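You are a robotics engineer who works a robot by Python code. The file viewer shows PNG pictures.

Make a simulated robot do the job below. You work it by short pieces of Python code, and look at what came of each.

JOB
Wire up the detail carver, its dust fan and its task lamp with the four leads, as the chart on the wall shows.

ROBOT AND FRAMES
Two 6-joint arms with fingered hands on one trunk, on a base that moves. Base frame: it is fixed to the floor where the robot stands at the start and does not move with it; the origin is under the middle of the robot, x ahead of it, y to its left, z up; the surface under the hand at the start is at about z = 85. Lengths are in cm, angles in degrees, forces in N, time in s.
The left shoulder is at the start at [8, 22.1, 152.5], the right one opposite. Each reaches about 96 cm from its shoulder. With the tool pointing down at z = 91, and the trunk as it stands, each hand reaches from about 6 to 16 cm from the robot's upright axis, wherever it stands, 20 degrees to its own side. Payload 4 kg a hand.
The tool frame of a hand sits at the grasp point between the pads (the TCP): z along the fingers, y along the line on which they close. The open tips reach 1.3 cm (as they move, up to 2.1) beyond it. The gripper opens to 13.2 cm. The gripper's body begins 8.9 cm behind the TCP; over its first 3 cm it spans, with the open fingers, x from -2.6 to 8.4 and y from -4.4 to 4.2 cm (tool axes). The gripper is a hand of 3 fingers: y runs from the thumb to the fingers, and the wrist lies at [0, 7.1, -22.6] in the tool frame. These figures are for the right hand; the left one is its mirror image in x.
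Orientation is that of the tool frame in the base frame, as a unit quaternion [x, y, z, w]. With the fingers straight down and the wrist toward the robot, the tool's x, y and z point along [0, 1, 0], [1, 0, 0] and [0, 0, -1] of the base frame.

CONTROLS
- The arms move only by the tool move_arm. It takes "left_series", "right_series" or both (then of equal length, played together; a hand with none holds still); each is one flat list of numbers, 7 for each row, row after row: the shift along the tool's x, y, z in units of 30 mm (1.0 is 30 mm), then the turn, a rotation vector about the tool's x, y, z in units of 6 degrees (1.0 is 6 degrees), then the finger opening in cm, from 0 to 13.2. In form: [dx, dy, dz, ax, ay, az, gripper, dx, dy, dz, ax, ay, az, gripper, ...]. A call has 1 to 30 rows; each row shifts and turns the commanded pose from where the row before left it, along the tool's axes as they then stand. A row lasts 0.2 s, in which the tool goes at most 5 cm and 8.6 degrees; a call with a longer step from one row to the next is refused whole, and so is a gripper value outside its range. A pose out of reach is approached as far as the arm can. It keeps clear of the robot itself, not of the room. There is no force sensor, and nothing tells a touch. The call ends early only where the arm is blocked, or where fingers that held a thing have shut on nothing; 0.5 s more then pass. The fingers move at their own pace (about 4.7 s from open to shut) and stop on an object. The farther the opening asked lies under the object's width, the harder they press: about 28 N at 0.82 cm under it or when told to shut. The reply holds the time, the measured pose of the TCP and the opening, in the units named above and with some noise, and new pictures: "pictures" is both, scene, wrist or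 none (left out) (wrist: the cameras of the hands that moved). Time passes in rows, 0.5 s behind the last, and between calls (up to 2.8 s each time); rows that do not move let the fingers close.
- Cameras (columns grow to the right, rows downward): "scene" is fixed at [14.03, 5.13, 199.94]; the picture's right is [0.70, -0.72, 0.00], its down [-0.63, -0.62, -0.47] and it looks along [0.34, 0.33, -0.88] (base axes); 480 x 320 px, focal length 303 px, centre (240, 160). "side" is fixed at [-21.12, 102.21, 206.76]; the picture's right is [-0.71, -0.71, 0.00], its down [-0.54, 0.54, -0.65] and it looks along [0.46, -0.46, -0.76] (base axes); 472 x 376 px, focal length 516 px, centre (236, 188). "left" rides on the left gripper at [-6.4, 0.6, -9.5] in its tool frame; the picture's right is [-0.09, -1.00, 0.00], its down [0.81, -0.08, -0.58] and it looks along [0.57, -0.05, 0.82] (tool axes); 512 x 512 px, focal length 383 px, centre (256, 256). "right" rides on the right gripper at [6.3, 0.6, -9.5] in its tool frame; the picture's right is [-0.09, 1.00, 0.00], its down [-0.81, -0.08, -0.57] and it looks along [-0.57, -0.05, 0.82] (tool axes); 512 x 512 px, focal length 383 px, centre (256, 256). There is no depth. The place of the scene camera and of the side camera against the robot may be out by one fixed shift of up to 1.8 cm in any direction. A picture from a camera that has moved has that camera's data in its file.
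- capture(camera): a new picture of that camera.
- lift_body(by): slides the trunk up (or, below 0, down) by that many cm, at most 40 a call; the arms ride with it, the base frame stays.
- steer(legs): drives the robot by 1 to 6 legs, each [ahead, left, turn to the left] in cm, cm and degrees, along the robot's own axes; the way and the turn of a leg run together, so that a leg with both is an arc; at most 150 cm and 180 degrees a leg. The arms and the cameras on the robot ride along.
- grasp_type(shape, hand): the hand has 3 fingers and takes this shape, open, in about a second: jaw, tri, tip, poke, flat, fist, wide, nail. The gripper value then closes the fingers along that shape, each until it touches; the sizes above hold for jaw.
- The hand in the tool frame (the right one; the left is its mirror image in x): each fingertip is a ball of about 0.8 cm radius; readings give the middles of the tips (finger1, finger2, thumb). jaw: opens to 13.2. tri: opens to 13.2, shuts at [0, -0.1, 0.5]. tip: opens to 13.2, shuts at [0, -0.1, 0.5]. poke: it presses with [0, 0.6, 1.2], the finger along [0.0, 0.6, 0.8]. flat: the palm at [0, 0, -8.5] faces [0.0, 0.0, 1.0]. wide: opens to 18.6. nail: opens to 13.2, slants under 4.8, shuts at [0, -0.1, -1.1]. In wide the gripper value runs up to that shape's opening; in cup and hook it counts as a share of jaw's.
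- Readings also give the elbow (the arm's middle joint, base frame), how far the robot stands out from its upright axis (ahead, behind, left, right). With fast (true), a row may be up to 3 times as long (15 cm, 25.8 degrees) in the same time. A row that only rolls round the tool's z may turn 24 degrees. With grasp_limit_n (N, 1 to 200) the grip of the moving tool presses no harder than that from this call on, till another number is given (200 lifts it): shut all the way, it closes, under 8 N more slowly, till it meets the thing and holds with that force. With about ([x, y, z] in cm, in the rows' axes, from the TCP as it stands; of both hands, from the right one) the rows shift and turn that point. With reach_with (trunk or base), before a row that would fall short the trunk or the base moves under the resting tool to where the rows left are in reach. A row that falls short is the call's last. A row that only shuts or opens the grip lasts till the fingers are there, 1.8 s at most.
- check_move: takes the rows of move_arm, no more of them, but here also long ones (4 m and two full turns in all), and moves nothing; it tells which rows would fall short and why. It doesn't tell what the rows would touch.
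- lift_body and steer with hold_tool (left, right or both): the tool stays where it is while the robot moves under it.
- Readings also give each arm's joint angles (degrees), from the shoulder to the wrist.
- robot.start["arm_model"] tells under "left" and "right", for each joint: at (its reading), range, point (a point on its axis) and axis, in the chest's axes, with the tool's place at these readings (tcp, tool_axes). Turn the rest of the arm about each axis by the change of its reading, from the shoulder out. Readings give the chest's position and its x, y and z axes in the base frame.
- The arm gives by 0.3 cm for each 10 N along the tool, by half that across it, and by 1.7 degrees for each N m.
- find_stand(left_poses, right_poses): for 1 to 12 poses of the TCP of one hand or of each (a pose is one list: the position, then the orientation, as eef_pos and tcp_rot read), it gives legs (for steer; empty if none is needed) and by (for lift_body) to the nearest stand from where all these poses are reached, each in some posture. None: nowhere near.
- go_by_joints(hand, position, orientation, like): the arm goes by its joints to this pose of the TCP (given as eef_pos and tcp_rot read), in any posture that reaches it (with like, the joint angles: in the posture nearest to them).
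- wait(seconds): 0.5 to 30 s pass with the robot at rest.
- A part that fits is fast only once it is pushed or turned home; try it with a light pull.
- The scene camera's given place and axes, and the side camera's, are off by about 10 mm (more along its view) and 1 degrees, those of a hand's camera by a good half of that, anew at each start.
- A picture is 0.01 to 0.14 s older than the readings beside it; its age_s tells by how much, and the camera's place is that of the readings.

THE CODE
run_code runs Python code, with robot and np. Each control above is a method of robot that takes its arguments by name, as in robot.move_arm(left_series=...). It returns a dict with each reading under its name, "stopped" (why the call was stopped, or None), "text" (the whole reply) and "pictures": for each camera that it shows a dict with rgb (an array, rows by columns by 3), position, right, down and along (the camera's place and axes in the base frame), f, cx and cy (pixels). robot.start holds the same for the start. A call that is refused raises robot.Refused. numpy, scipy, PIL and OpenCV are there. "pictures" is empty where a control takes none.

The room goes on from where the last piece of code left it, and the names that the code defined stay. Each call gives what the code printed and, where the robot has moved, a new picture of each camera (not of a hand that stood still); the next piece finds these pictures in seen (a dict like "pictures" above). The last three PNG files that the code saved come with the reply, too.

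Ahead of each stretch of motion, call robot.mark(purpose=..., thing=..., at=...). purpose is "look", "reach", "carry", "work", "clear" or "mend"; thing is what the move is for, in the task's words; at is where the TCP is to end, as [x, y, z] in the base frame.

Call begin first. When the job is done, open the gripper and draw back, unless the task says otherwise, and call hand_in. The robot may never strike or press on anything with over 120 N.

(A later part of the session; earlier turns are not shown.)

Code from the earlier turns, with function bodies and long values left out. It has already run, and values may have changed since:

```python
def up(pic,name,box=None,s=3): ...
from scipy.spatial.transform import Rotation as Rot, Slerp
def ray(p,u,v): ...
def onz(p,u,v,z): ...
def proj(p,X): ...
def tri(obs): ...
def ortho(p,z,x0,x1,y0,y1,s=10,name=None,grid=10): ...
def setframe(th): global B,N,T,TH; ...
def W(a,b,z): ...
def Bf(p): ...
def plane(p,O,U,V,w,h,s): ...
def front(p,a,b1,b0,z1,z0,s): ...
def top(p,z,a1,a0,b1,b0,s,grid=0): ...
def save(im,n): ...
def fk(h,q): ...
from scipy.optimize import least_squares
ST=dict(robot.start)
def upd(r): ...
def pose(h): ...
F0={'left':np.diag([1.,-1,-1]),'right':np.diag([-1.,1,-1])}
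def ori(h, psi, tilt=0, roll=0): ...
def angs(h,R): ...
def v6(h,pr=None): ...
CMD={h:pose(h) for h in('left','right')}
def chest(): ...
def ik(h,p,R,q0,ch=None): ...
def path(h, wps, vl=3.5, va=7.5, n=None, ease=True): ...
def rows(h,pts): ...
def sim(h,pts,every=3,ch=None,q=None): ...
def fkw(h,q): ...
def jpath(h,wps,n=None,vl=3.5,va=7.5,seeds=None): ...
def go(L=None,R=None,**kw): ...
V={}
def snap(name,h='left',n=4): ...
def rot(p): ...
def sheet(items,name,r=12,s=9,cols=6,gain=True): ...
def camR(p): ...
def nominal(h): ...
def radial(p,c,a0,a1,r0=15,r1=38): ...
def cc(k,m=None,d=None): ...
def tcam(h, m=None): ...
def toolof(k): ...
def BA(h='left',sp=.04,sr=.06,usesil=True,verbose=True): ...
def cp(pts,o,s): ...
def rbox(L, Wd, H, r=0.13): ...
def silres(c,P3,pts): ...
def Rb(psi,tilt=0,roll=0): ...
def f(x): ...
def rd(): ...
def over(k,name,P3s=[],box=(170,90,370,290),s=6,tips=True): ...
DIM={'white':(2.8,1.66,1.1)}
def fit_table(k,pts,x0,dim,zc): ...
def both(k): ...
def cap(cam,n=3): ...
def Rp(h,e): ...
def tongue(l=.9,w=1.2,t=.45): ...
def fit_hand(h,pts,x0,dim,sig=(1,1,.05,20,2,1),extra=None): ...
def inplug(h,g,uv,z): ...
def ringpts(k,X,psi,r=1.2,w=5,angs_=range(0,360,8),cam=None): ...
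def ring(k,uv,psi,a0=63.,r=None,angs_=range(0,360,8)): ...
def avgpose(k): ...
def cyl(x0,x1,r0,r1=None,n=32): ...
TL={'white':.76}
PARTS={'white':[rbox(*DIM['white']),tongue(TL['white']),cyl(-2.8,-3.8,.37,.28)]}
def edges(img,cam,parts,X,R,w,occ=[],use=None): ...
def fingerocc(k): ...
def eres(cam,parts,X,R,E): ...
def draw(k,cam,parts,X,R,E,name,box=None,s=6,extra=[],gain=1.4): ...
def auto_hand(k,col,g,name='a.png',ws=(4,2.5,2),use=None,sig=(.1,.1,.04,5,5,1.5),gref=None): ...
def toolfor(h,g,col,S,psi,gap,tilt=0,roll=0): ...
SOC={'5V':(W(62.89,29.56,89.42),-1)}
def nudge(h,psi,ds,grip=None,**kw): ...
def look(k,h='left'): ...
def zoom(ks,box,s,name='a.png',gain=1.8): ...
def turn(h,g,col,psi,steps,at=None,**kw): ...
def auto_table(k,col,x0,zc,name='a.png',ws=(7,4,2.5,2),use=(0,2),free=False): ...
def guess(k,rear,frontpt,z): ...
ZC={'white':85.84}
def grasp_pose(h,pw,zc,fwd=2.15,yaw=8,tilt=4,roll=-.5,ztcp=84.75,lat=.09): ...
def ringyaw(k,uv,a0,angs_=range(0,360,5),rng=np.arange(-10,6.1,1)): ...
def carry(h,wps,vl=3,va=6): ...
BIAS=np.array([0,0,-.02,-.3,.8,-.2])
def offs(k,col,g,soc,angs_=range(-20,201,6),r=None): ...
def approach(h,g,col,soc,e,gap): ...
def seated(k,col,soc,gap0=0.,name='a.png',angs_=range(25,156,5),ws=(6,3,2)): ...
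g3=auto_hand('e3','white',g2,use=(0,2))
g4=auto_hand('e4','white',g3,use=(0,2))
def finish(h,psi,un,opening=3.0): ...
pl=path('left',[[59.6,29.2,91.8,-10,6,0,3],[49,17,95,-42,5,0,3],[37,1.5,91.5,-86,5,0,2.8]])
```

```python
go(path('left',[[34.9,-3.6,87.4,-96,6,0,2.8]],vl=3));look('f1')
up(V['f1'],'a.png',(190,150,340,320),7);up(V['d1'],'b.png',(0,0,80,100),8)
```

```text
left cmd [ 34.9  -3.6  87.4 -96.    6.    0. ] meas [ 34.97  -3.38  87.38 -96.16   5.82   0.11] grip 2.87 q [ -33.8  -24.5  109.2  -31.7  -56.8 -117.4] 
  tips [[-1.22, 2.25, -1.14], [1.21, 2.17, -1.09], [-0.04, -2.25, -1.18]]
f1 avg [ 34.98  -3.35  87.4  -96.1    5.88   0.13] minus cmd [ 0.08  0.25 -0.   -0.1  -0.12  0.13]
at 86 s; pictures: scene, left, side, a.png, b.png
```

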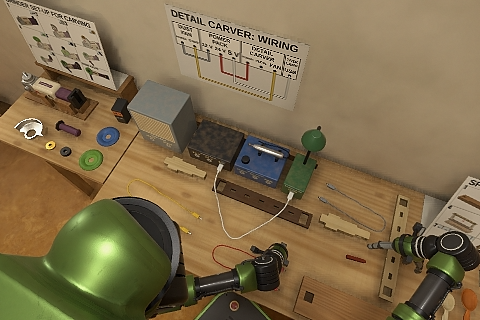

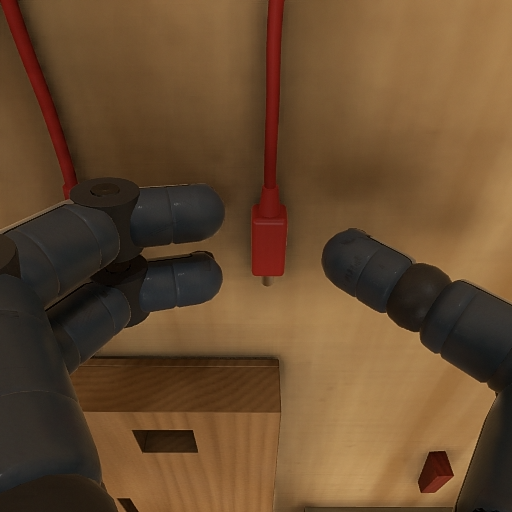

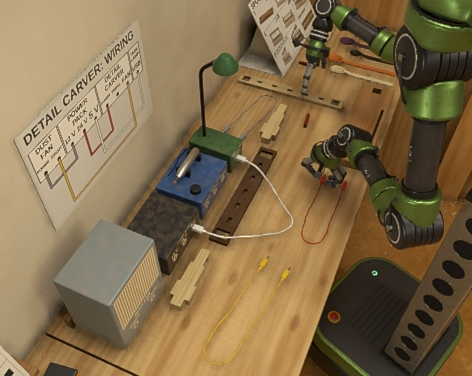

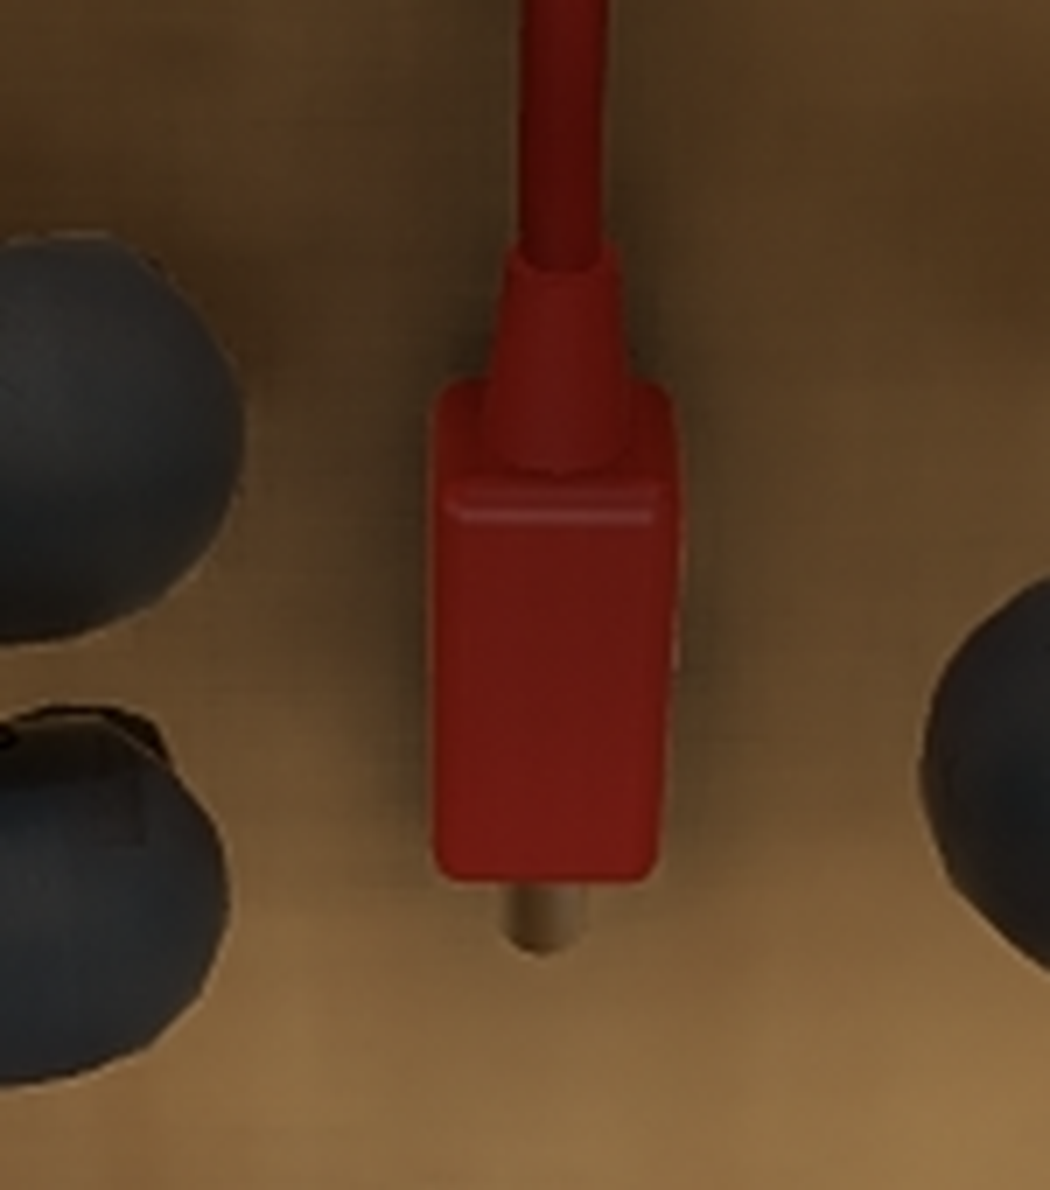

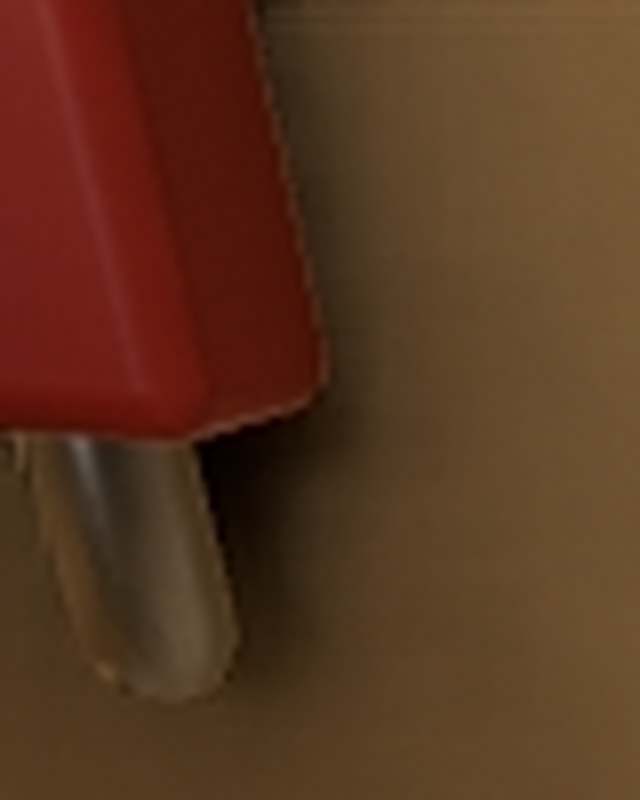

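```python
sf=cp([(432,420),(431,520),(431,690),(432,850),(470,883),(630,883),(661,850),(672,690),(684,505),(677,420),(470,379),(650,381)],(190,150),7)
sd=cp([(252,10),(290,190),(326,350),(290,410),(220,433),(130,442),(30,432)],(0,0),8)
pf=cp([(499,895),(587,895),(541,955),(506,937),(578,937)],(190,150),7)
pd=cp([(24,460),(58,600),(200,460),(236,615),(170,704),(105,680),(222,680)],(0,0),8)
def pin(r,l,t=.2,rt=.6): return np.vstack([cyl(0,l-t,r),cyl(l-t,l,r,r*rt)])
c1_=cc('f1');c2_=cc('d1')
def f(x):
    X=W(x[0],x[1],85.29+x[5]/2);R=Rb(x[2]);b_=rbox(*x[3:6])@R.T+X;p_=pin(x[6],x[7])@R.T+X
    return np.r_[silres(c1_,b_,sf),silres(c2_,b_+x[8:11],sd),silres(c1_,p_,pf),silres(c2_,p_+x[8:11],pd),x[8:11]/.3]
s=least_squares(f,[35,-6.4,-90,2.8,1.3,1.1,.275,1,0,0,0]);print(s.x,s.fun.round(1))
```

```text
[ 34.97  -6.36 -91.17   2.71   1.26   1.13   0.27   0.93   0.12  -0.07  -0.01] [ 0.  -0.   0.1  0.1 -0.  -0.1  0.  -0.  -0.2  0.   0.1 -0.1  0.2 -0.1 -0.  -0.1 -0.1  0.3  0.  -0.5 -0.2 -0.3  0.2  0.2 -0.3  0.3  0.4  0.1  0.1  0.2 -0.4  0.4 -0.2
 -0. ]
at 86 s; pictures: none, as the robot has not moved
```

```python
DIM['red']=(2.71,1.26,1.13);TL['red']=.94;PARTS['red']=[rbox(*DIM['red']),pin(.272,.94),cyl(-2.71,-3.71,.385,.27)];ZC['red']=85.855
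pw=auto_table('f1','red',s.x[:3],ZC['red'],None)
x=grasp_pose('left',pw,ZC['red'],2.22,yaw=4,tilt=6);print(x)
x[:3]-=[.22,.13,.28]
x1=x.copy();x1[2]+=1.4
go(path('left',[np.r_[x1,2.8],np.r_[x,2.8]],vl=1.5));look('f2');print(ST['chest axes'][2])
def table2hand(k,pw,zc):
    h=V[k]['h'];P_,R_=toolof(k);return np.r_[R_.T@(W(pw[0],pw[1],zc)-P_),Rot.from_matrix(F0[h].T@R_.T@Rb(*pw[2:5])).as_euler('ZYX',degrees=True)*[1,-1,1]]
pw=auto_table('f2','red',pw,ZC['red']);gd=table2hand('f2',pw,ZC['red']);print(gd)
```

```text
table plug [ 34.96  -6.36 -91.23   0.    -0.  ] n 139 med 0.31
[ 34.9   -4.25  84.75 -95.23   6.    -0.5 ]
left cmd [ 34.68  -4.38  84.47 -95.23   6.    -0.5 ] meas [ 34.95  -4.26  84.77 -95.41   6.05  -0.05] grip 2.92 q [ -34.9  -22.2  103.2  -33.6  -54.5 -113.3] 
  tips [[-1.22, 2.25, -1.14], [1.21, 2.17, -1.09], [-0.03, -2.22, -1.32]]
f2 avg [ 34.96  -4.3   84.76 -95.42   6.06  -0.01] minus cmd [ 0.27  0.08  0.29 -0.19  0.06  0.49]
[0.0012, 0.0002, 1.0]
table plug [ 34.86  -6.27 -91.33  -0.     0.  ] n 169 med 0.3
[ 2.08 -0.09 -0.88  4.11 -6.04  0.44]
at 88 s; pictures: scene, left, side, a.png
```

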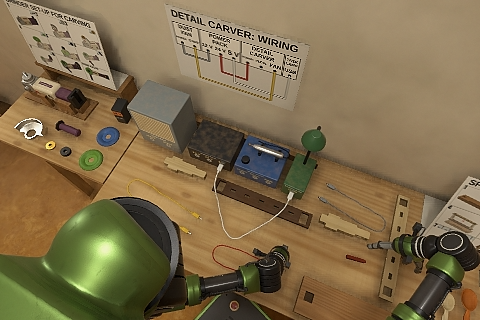

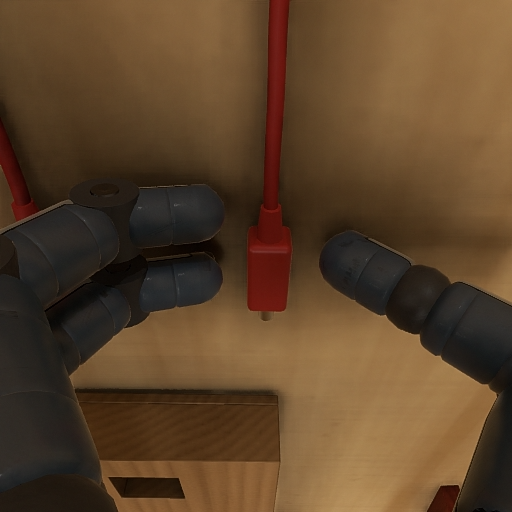

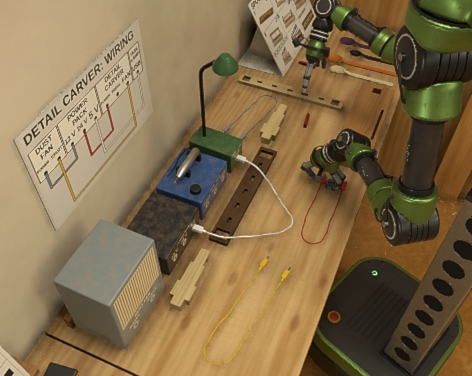

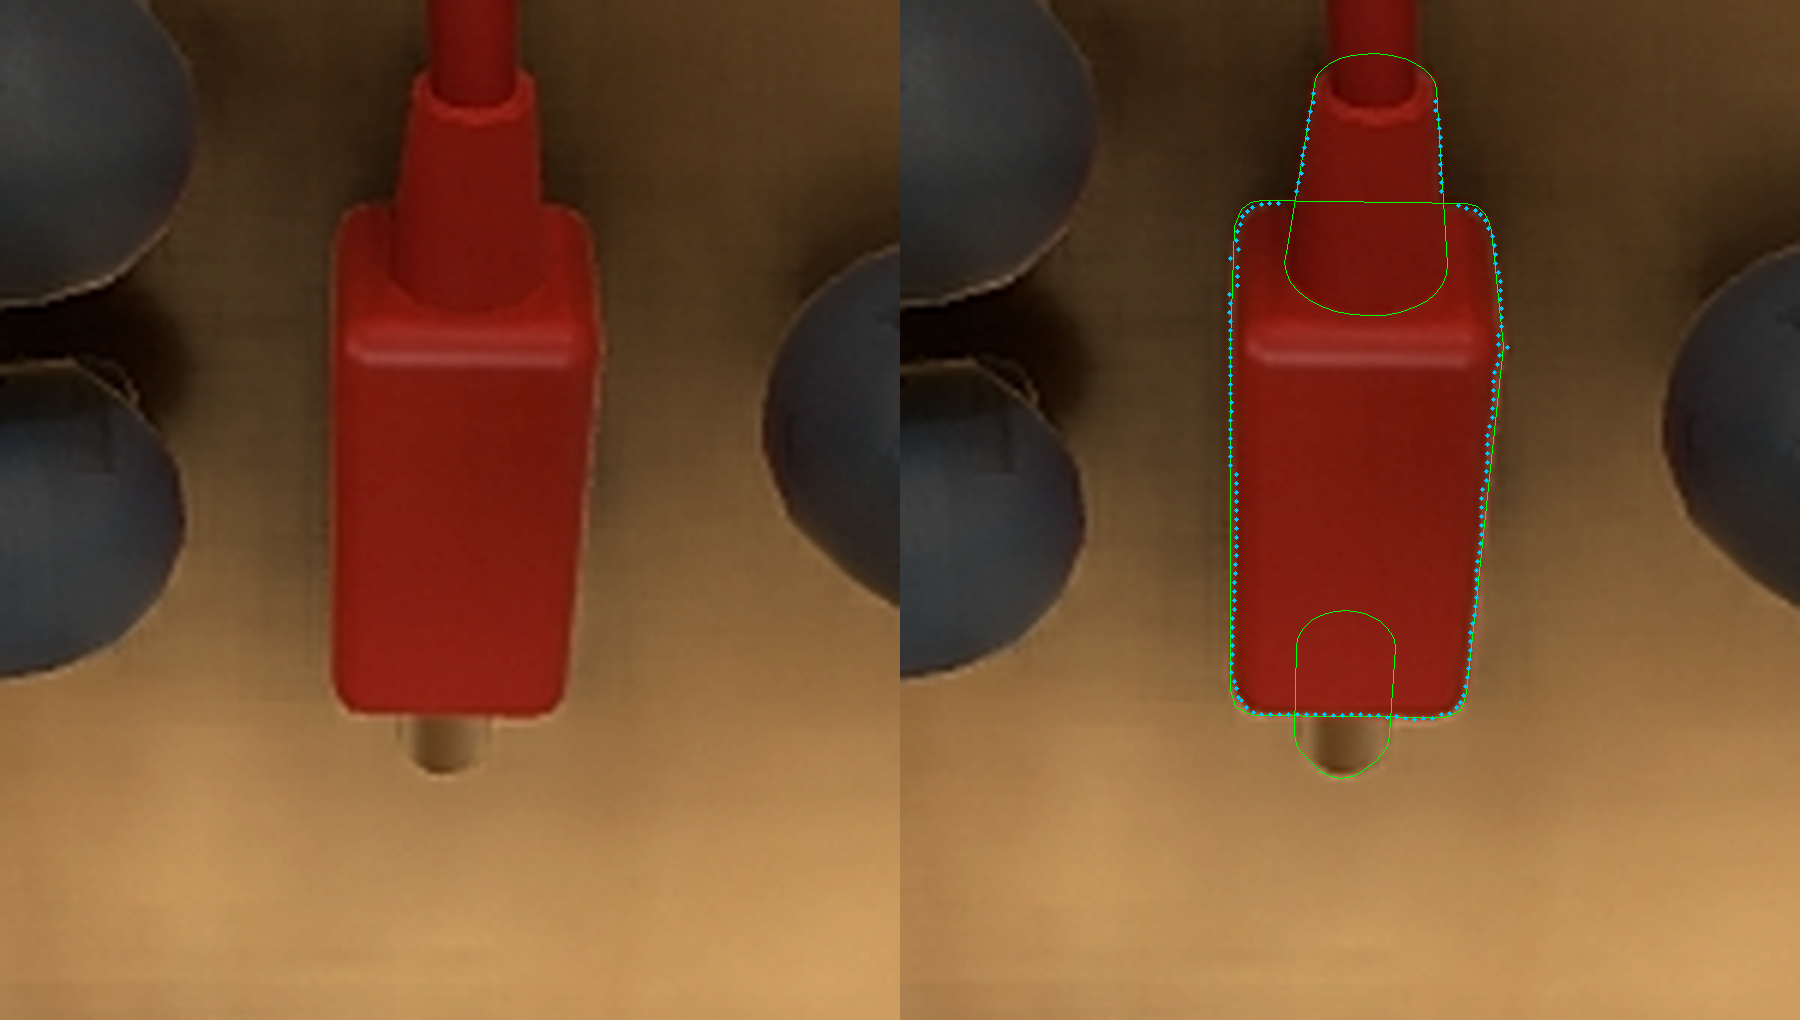

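```python
x=v6('left',CMD['left'])+[-.1,.1,0,0,0,0]
go([np.r_[x,2.8],np.r_[x,0],np.r_[x,0]],grasp_limit_n=7);look('f3')
gd=auto_hand('f3','red',gd+[.05,-.15,0,0,0,0],ws=(7,4,2),sig=(1,1,.05,10,.5,1),use=(0,2))
def onx(uv,x):
    o,d=ray(tcam('left'),*uv);return o+d*(x-o[0])/d[0]
print(onx((383/2.5,482/2.5),-2.0),onx((38/2.5,622/2.5),-2.15),onx((983/2.5,738/2.5),0),onx((1180/2.5,830/2.5),0))
```

```text
left cmd [ 34.58  -4.28  84.47 -95.23   6.    -0.5 ] meas [ 34.82  -4.43  84.9  -95.41   6.12  -0.14] grip 0.95 q [ -35.   -22.4  103.3  -33.5  -54.5 -113.2] 
  tips [[-1.19, 0.92, -1.09], [1.23, 1.12, -1.09], [-0.01, -1.36, -1.3]]
f3 avg [ 34.86  -4.35  84.86 -95.44   6.17  -0.11] minus cmd [ 0.28 -0.07  0.39 -0.22  0.17  0.39]
inhand [ 2.09 -0.36 -0.9   5.31 -6.05  1.44] tip [ 3.03 -0.45 -0.8 ] n 79 med 0.2
[-2.    3.14 -1.78] [-2.15  4.99 -4.63] [ 0.   -3.21 -2.7 ] [ 0.   -4.81 -3.88]
at 89 s; pictures: scene, left, side, a.png
```

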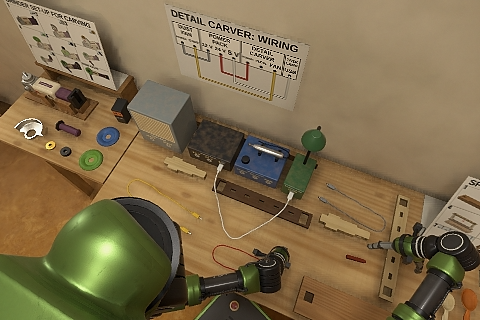

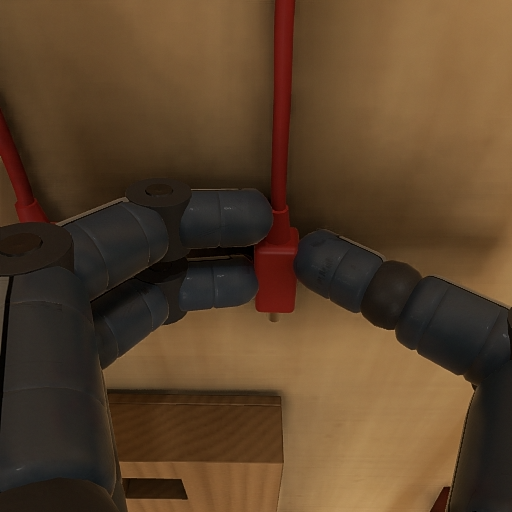

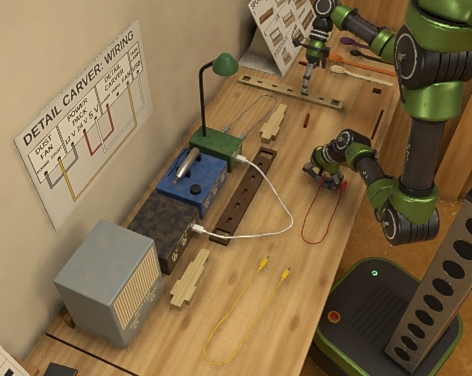

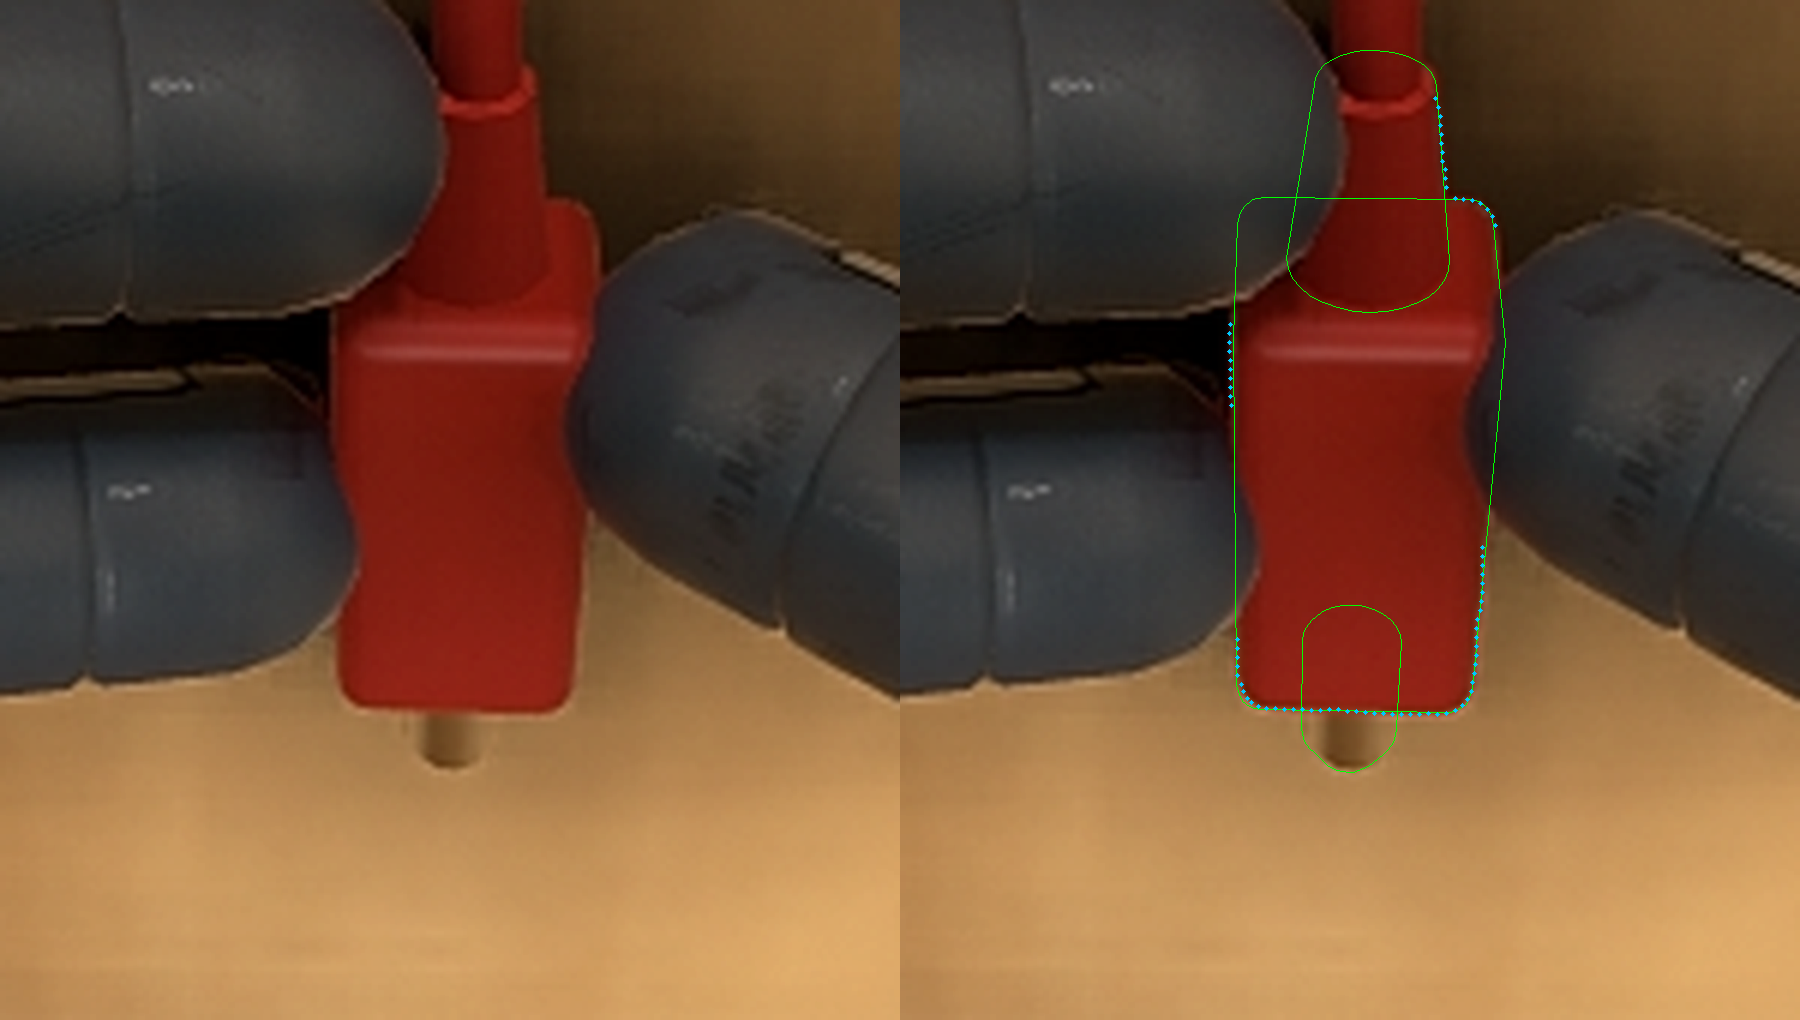

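```python
SOC['24V']=(W(62.97,35.05,89.38),-1)
g=gd.copy()
x=toolfor('left',g,'red',*SOC['24V'],1.8,roll=-7)+[-.1,-.15,.4,0,0,0];print(x)
robot.mark(purpose='carry',thing='red lead to the power pack 24 V socket',at=W(*x[:3]).round(1).tolist())
pl=carry('left',[[39,4,95,-78,6,-1],[48,21,98,-42,6,-4],[55,33.5,93.5,-13,6,-7],x],vl=3.3,va=7);sim('left',pl,5);print(len(pl))
go(pl);look('f4')
g4=auto_hand('f4','red',gd);e=offs('f4','red',g4,'24V')
```

```text
[58.11 34.65 88.7  -5.39  6.74 -7.9 ]
0 [ 34.6  -4.3  85.1 -95.2   6.   -0.5] q [ -35.  -22.  104.  -33.  -55. -114.] e0.00 elb [ 10.  26. 116.] wr [ 28.  -1. 108.]
5 [ 37.    0.2  92.5 -85.9   6.   -0.7] q [ -25.  -26.  119.  -29.  -65. -121.] e0.00 elb [  6.  27. 117.] wr [ 30.   2. 115.]
10 [ 44.1  13.8  97.4 -57.6   6.   -2.5] q [   9.  -23.  126.  -23.  -72. -132.] e0.00 elb [  4.  20. 117.] wr [ 38.  13. 120.]
15 [ 51.4  28.2  96.7 -27.1   6.   -5.5] q [  35.   -8.  113.  -23.  -77. -129.] e0.00 elb [ 14.  17. 115.] wr [ 47.  25. 120.]
20 [58.1 34.7 88.7 -5.4  6.7 -7.9] q [  41.    6.   84.  -28.  -72. -108.] e0.00 elb [ 23.  20. 116.] wr [ 55.  31. 112.]
21
left cmd [58.11 34.65 88.7  -5.39  6.74 -7.9 ] meas [58.16 34.95 88.89 -5.52  6.77 -7.93] grip 0.85 q [  41.1    5.4   85.2  -27.4  -72.2 -108.6] 
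  tips [[-1.17, 1.01, -1.09], [1.14, 1.09, -1.06], [-0.01, -1.36, -1.3]]
f4 avg [58.2  34.94 88.84 -5.51  6.76 -7.93] minus cmd [ 0.08  0.29  0.14 -0.12  0.02 -0.03]
inhand [ 2.07 -0.37 -0.91  5.98 -5.81  2.15] tip [ 3.   -0.47 -0.82] n 95 med 0.2
ring [63.05 35.04 89.27] 0.003 37 tip-socket by size [-1.92  0.16  0.67] by map [-1.81  0.15  0.59] ang [ 0.58  0.16 -6.39] chest [0.0024, 0.0007, 1.0]
at 94 s; pictures: scene, left, side, a.png
```

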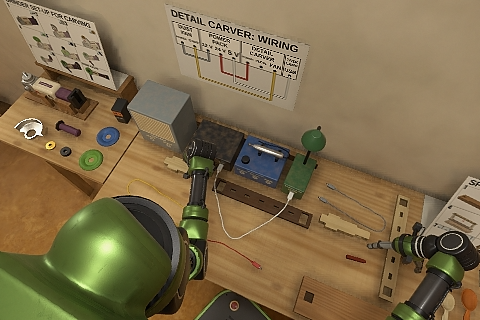

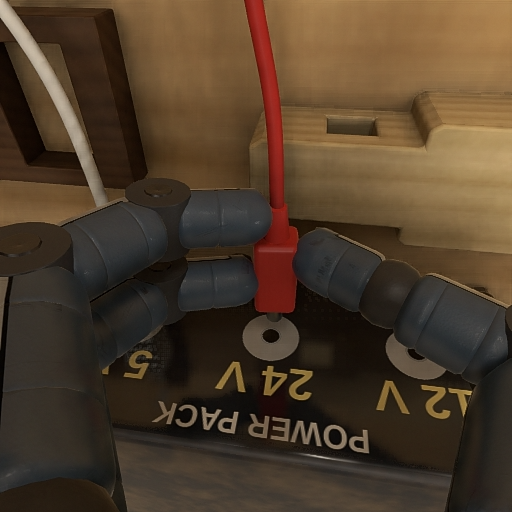

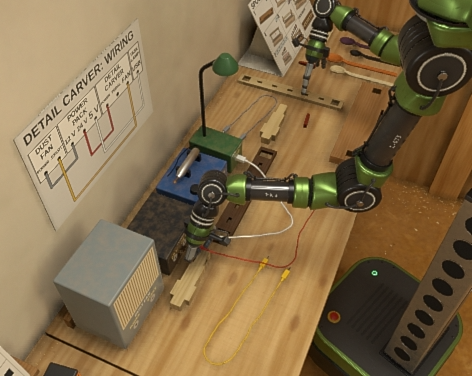

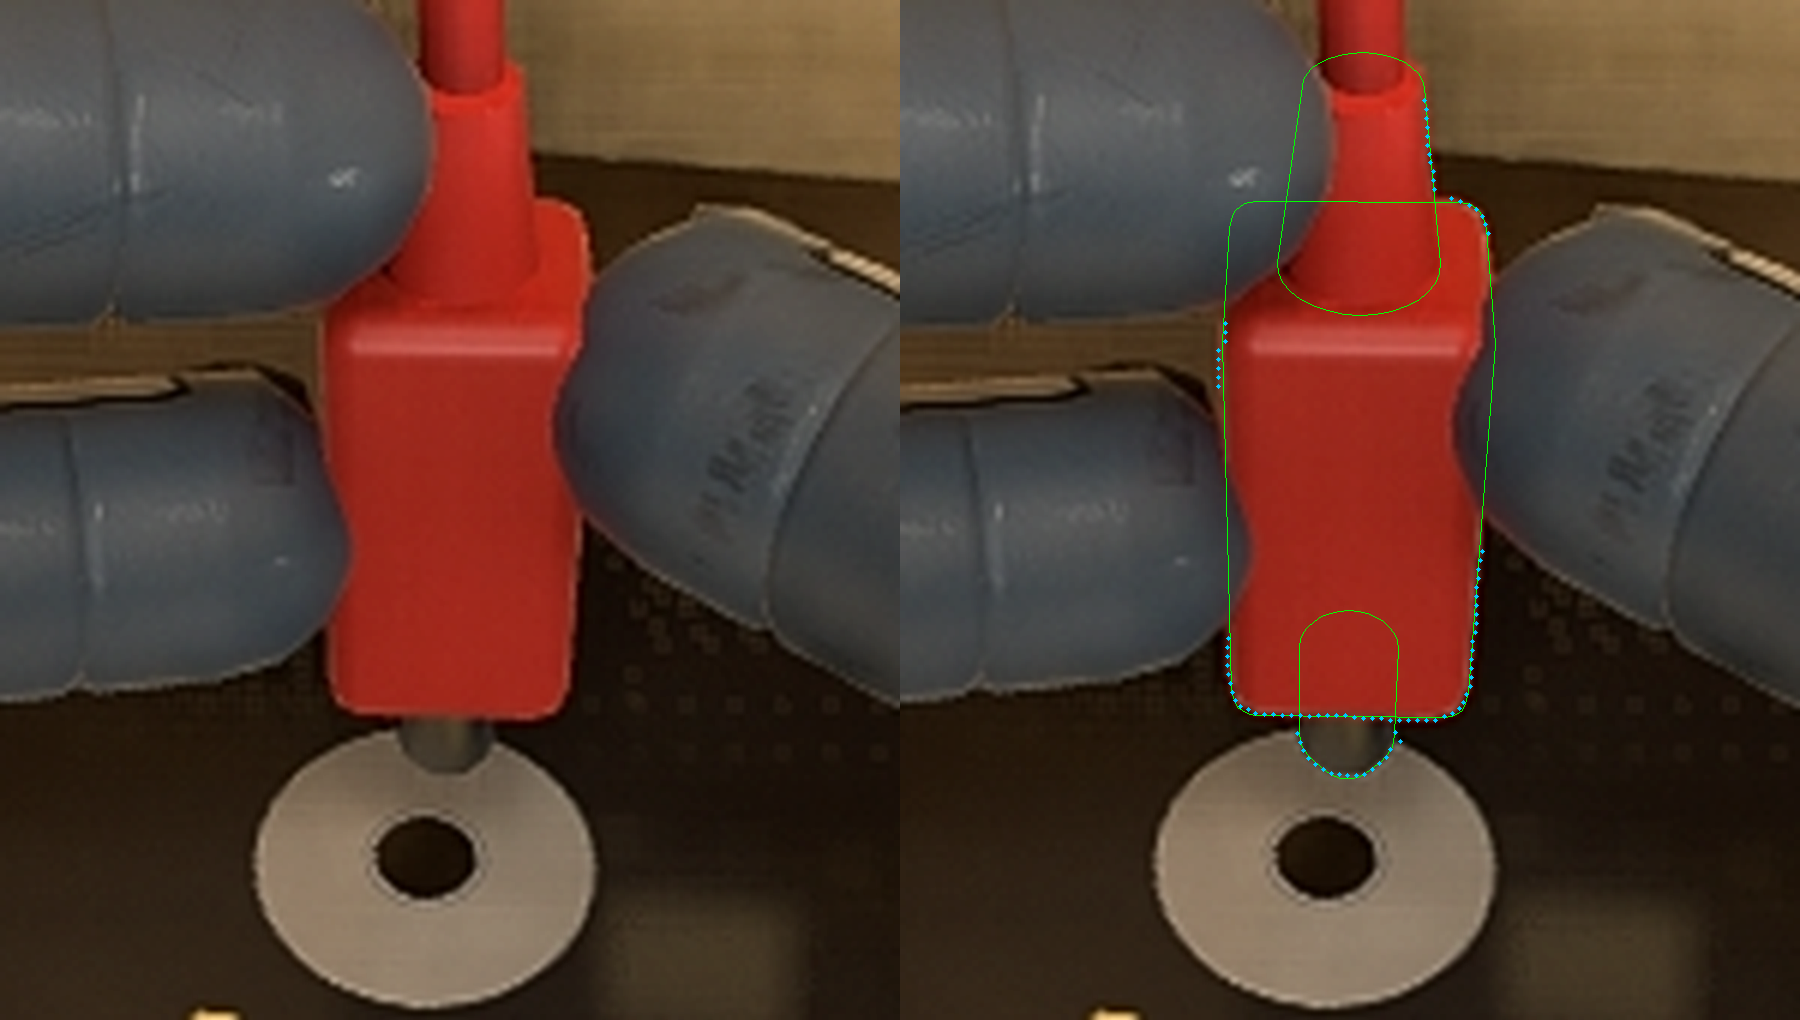

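```python
robot.mark(purpose='work',thing='red plug into the 24 V socket',at=W(61,35,88.2).round(1).tolist())
e[5]=0;e[2]-=.06
def approach(h,g,col,soc,e,gap,**kw):
    d=-e.copy();d[0]-=gap
    return turn(h,g,col,SOC[soc][1],[d*np.r_[a,[b]*5] for a,b in[(.3,.5),(.65,.9),(.9,1),(1,1)]],**kw)
approach('left',g4,'red','24V',e,.22,grasp_limit_n=13);look('f5')
g5=auto_hand('f5','red',g4);e=offs('f5','red',g5,'24V')
```

```text
left cmd [59.76 34.5  88.13 -5.97  6.59 -7.92] meas [59.8  34.74 88.22 -5.88  6.66 -8.  ] grip 0.75 q [  40.     7.8   81.3  -27.8  -71.2 -107.4] 
  tips [[-1.17, 1.01, -1.09], [1.14, 1.09, -1.06], [-0.03, -1.33, -1.31]]
f5 avg [59.83 34.7  88.24 -5.92  6.71 -8.01] minus cmd [ 0.06  0.2   0.11  0.05  0.12 -0.09]
inhand [ 2.09 -0.45 -0.98  7.84 -3.54  3.96] tip [ 3.02 -0.57 -0.92] n 100 med 0.22
ring [63.06 35.09 89.21] 0.004 37 tip-socket by size [-0.27  0.    0.21] by map [-0.14 -0.01  0.1 ] ang [ 2.33  2.06 -4.85] chest [0.0025, 0.0007, 1.0]
at 95 s; pictures: scene, left, side, a.png
```

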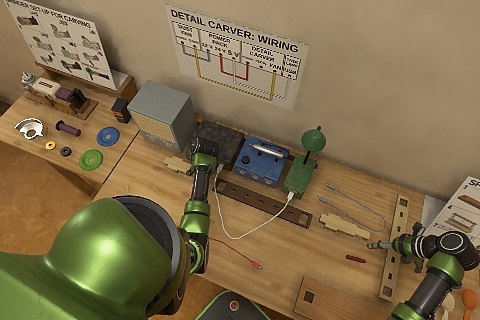

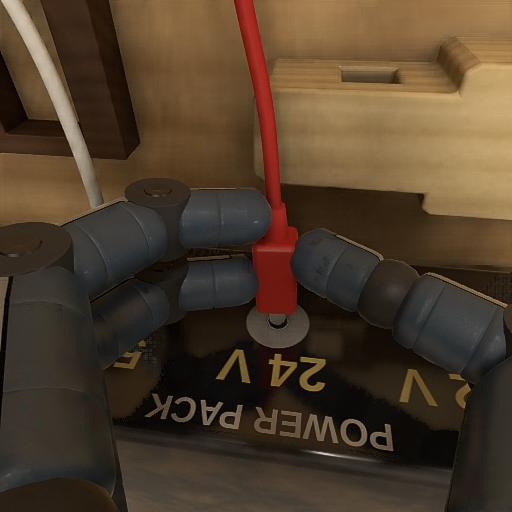

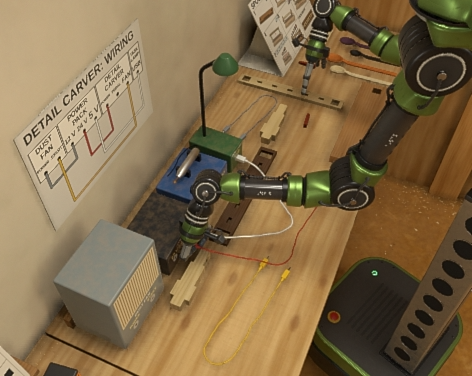

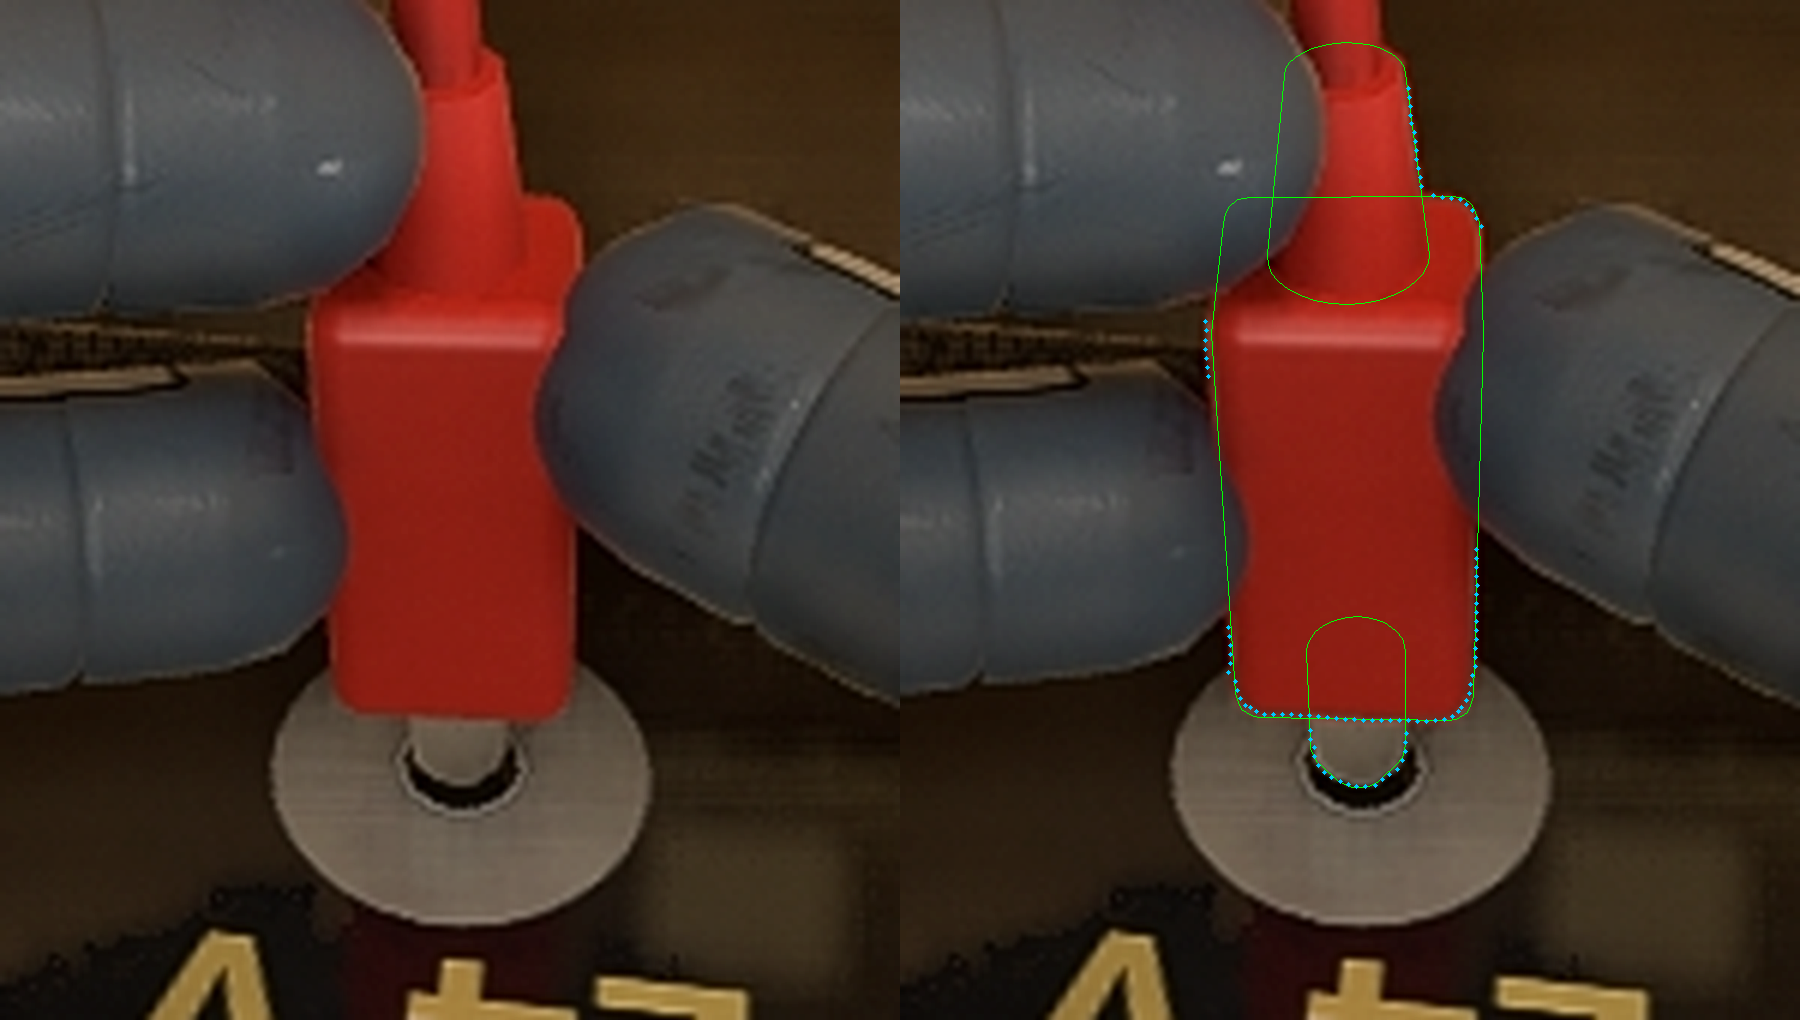

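```python
turn('left',g5,'red',-1,[(.05,0,-.1,-1.2,-1.2),(.22,0,-.11,-1.8,-1.7),(.45,0,-.11,-1.8,-1.7),(.7,-.02,-.11,-1.8,-1.7),(.9,-.04,-.11,-1.8,-1.7)]);look('f6')
g6=auto_hand('f6','red',g5,use=(0,2));e=offs('f6','red',g6,'24V',range(20,161,5))
```

```text
left cmd [60.62 34.54 88.11 -7.76  4.89 -8.06] meas [60.28 34.8  88.21 -7.89  4.69 -8.08] grip 0.73 q [  39.6   10.    78.4  -28.1  -71.5 -109.3] 
  tips [[-1.17, 1.01, -1.09], [1.18, 1.08, -1.07], [-0.03, -1.33, -1.31]]
f6 avg [60.26 34.8  88.14 -7.88  4.67 -8.03] minus cmd [-0.36  0.26  0.04 -0.12 -0.22  0.03]
inhand [ 2.07 -0.45 -1.09  8.44  0.26  4.72] tip [ 3.   -0.59 -1.1 ] n 83 med 0.57
ring [62.99 35.11 89.25] 0.002 29 tip-socket by size [0.24 0.02 0.14] by map [0.32 0.02 0.07] ang [ 1.53  3.7  -3.9 ] chest [0.0012, 0.0003, 1.0]
at 96 s; pictures: scene, left, side, a.png
```

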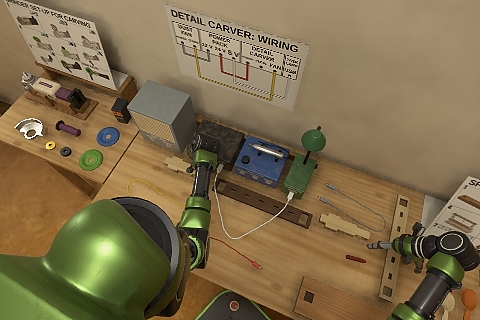

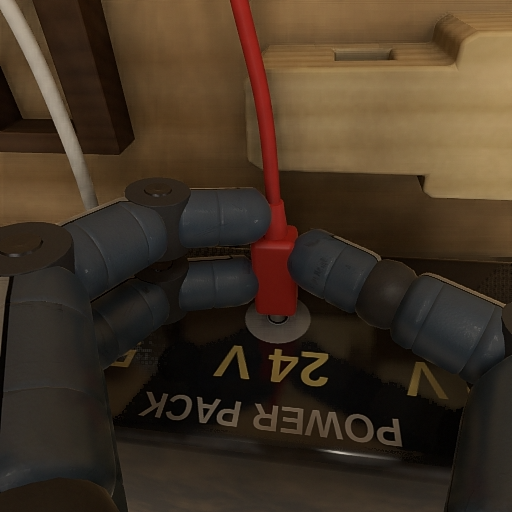

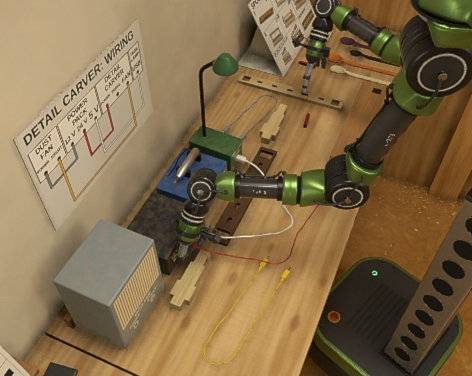

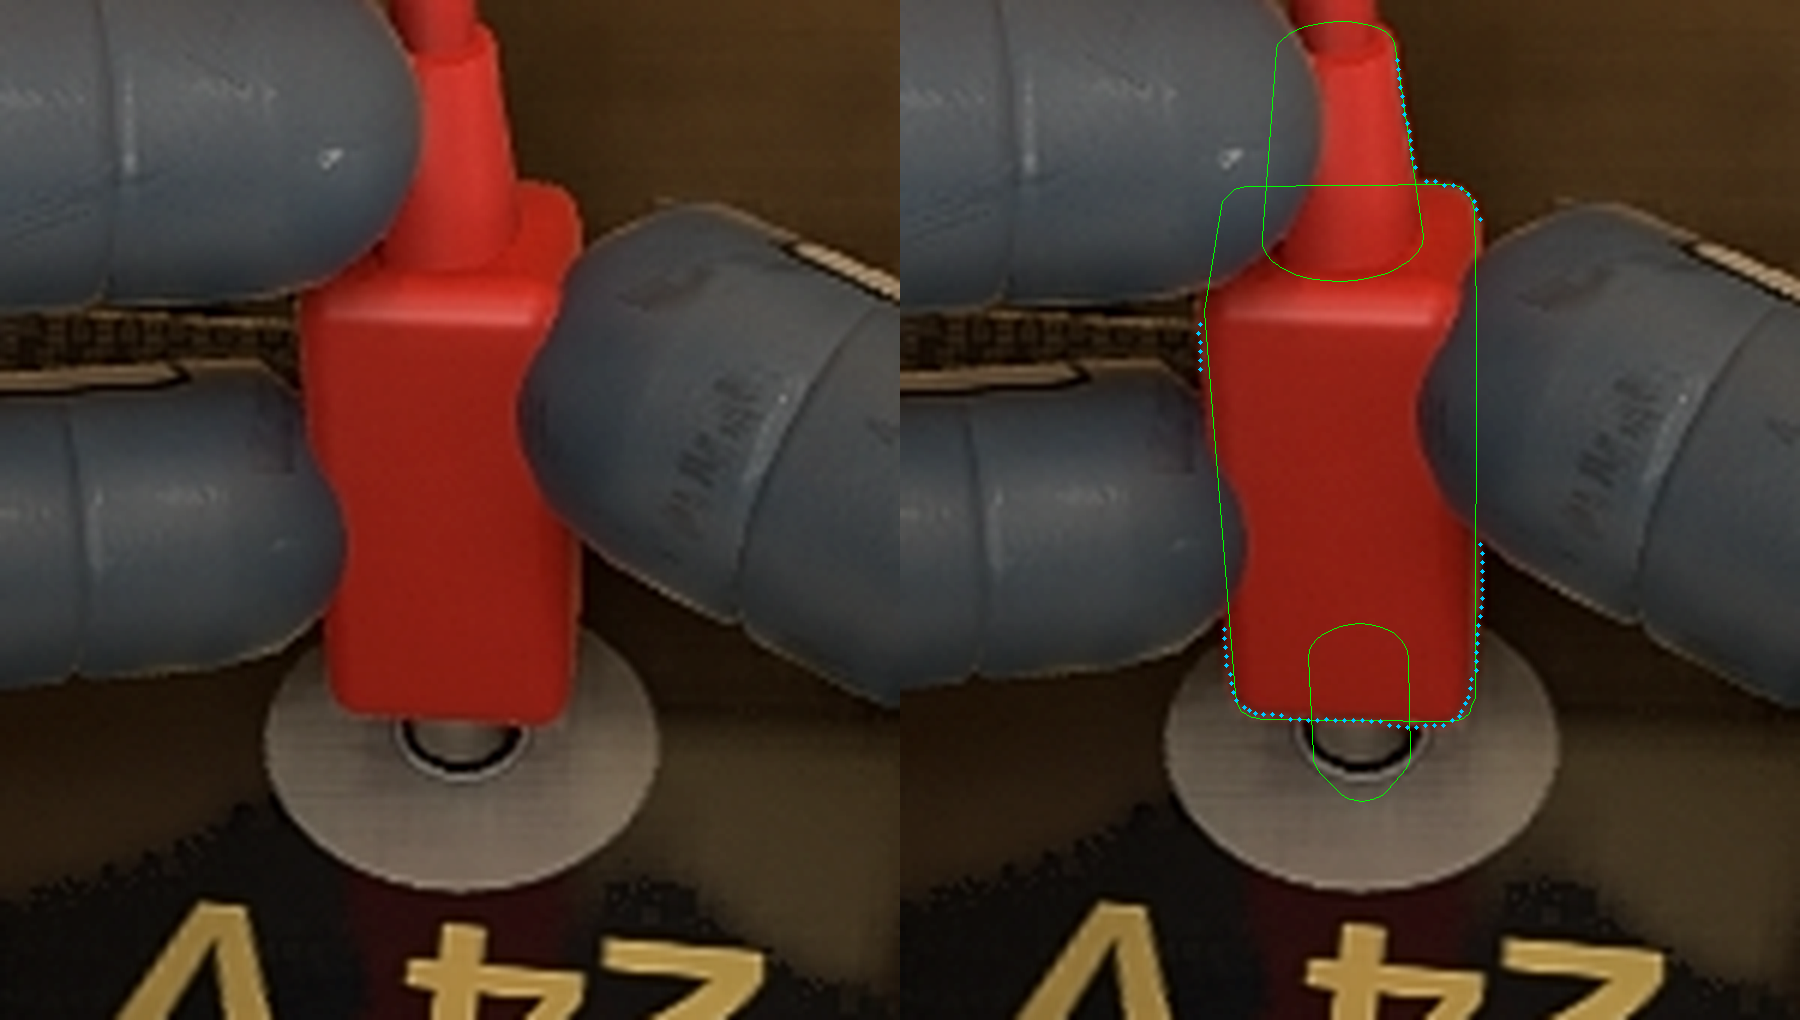

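```python
turn('left',g6,'red',-1,[(.1,.03,.1,0,.5),(.3,.04,.15,0,1),(.5,.03,.16,0,1),(.7,.02,.16,0,1),(.9,0,.16,0,1)],at=-1.5);look('f7')
g7=auto_hand('f7','red',g6,use=(0,2),ws=(6,3,2),sig=(.2,.1,.06,5,5,5));e=offs('f7','red',g7,'24V',range(20,161,5))
```

```text
left cmd [61.54 34.52 88.26 -7.77  5.89 -7.95] meas [61.   34.76 88.41 -7.81  5.63 -7.98] grip 0.74 q [  39.5   10.6   77.8  -28.   -71.  -108.8] 
  tips [[-1.17, 1.01, -1.09], [1.23, 1.08, -0.98], [-0.03, -1.33, -1.31]]
f7 avg [61.03 34.79 88.38 -7.78  5.54 -7.92] minus cmd [-0.51  0.27  0.12 -0.01 -0.34  0.03]
inhand [ 1.91 -0.4  -0.97  7.74 -4.21  9.79] tip [ 2.84 -0.53 -0.9 ] n 76 med 0.21
ring [63.17 35.04 89.25] 0.003 29 tip-socket by size [0.68 0.04 0.21] by map [0.85 0.02 0.05] ang [0.28 0.27 1.22] chest [0.0002, 0.0001, 1.0]
at 98 s; pictures: scene, left, side, a.png
```

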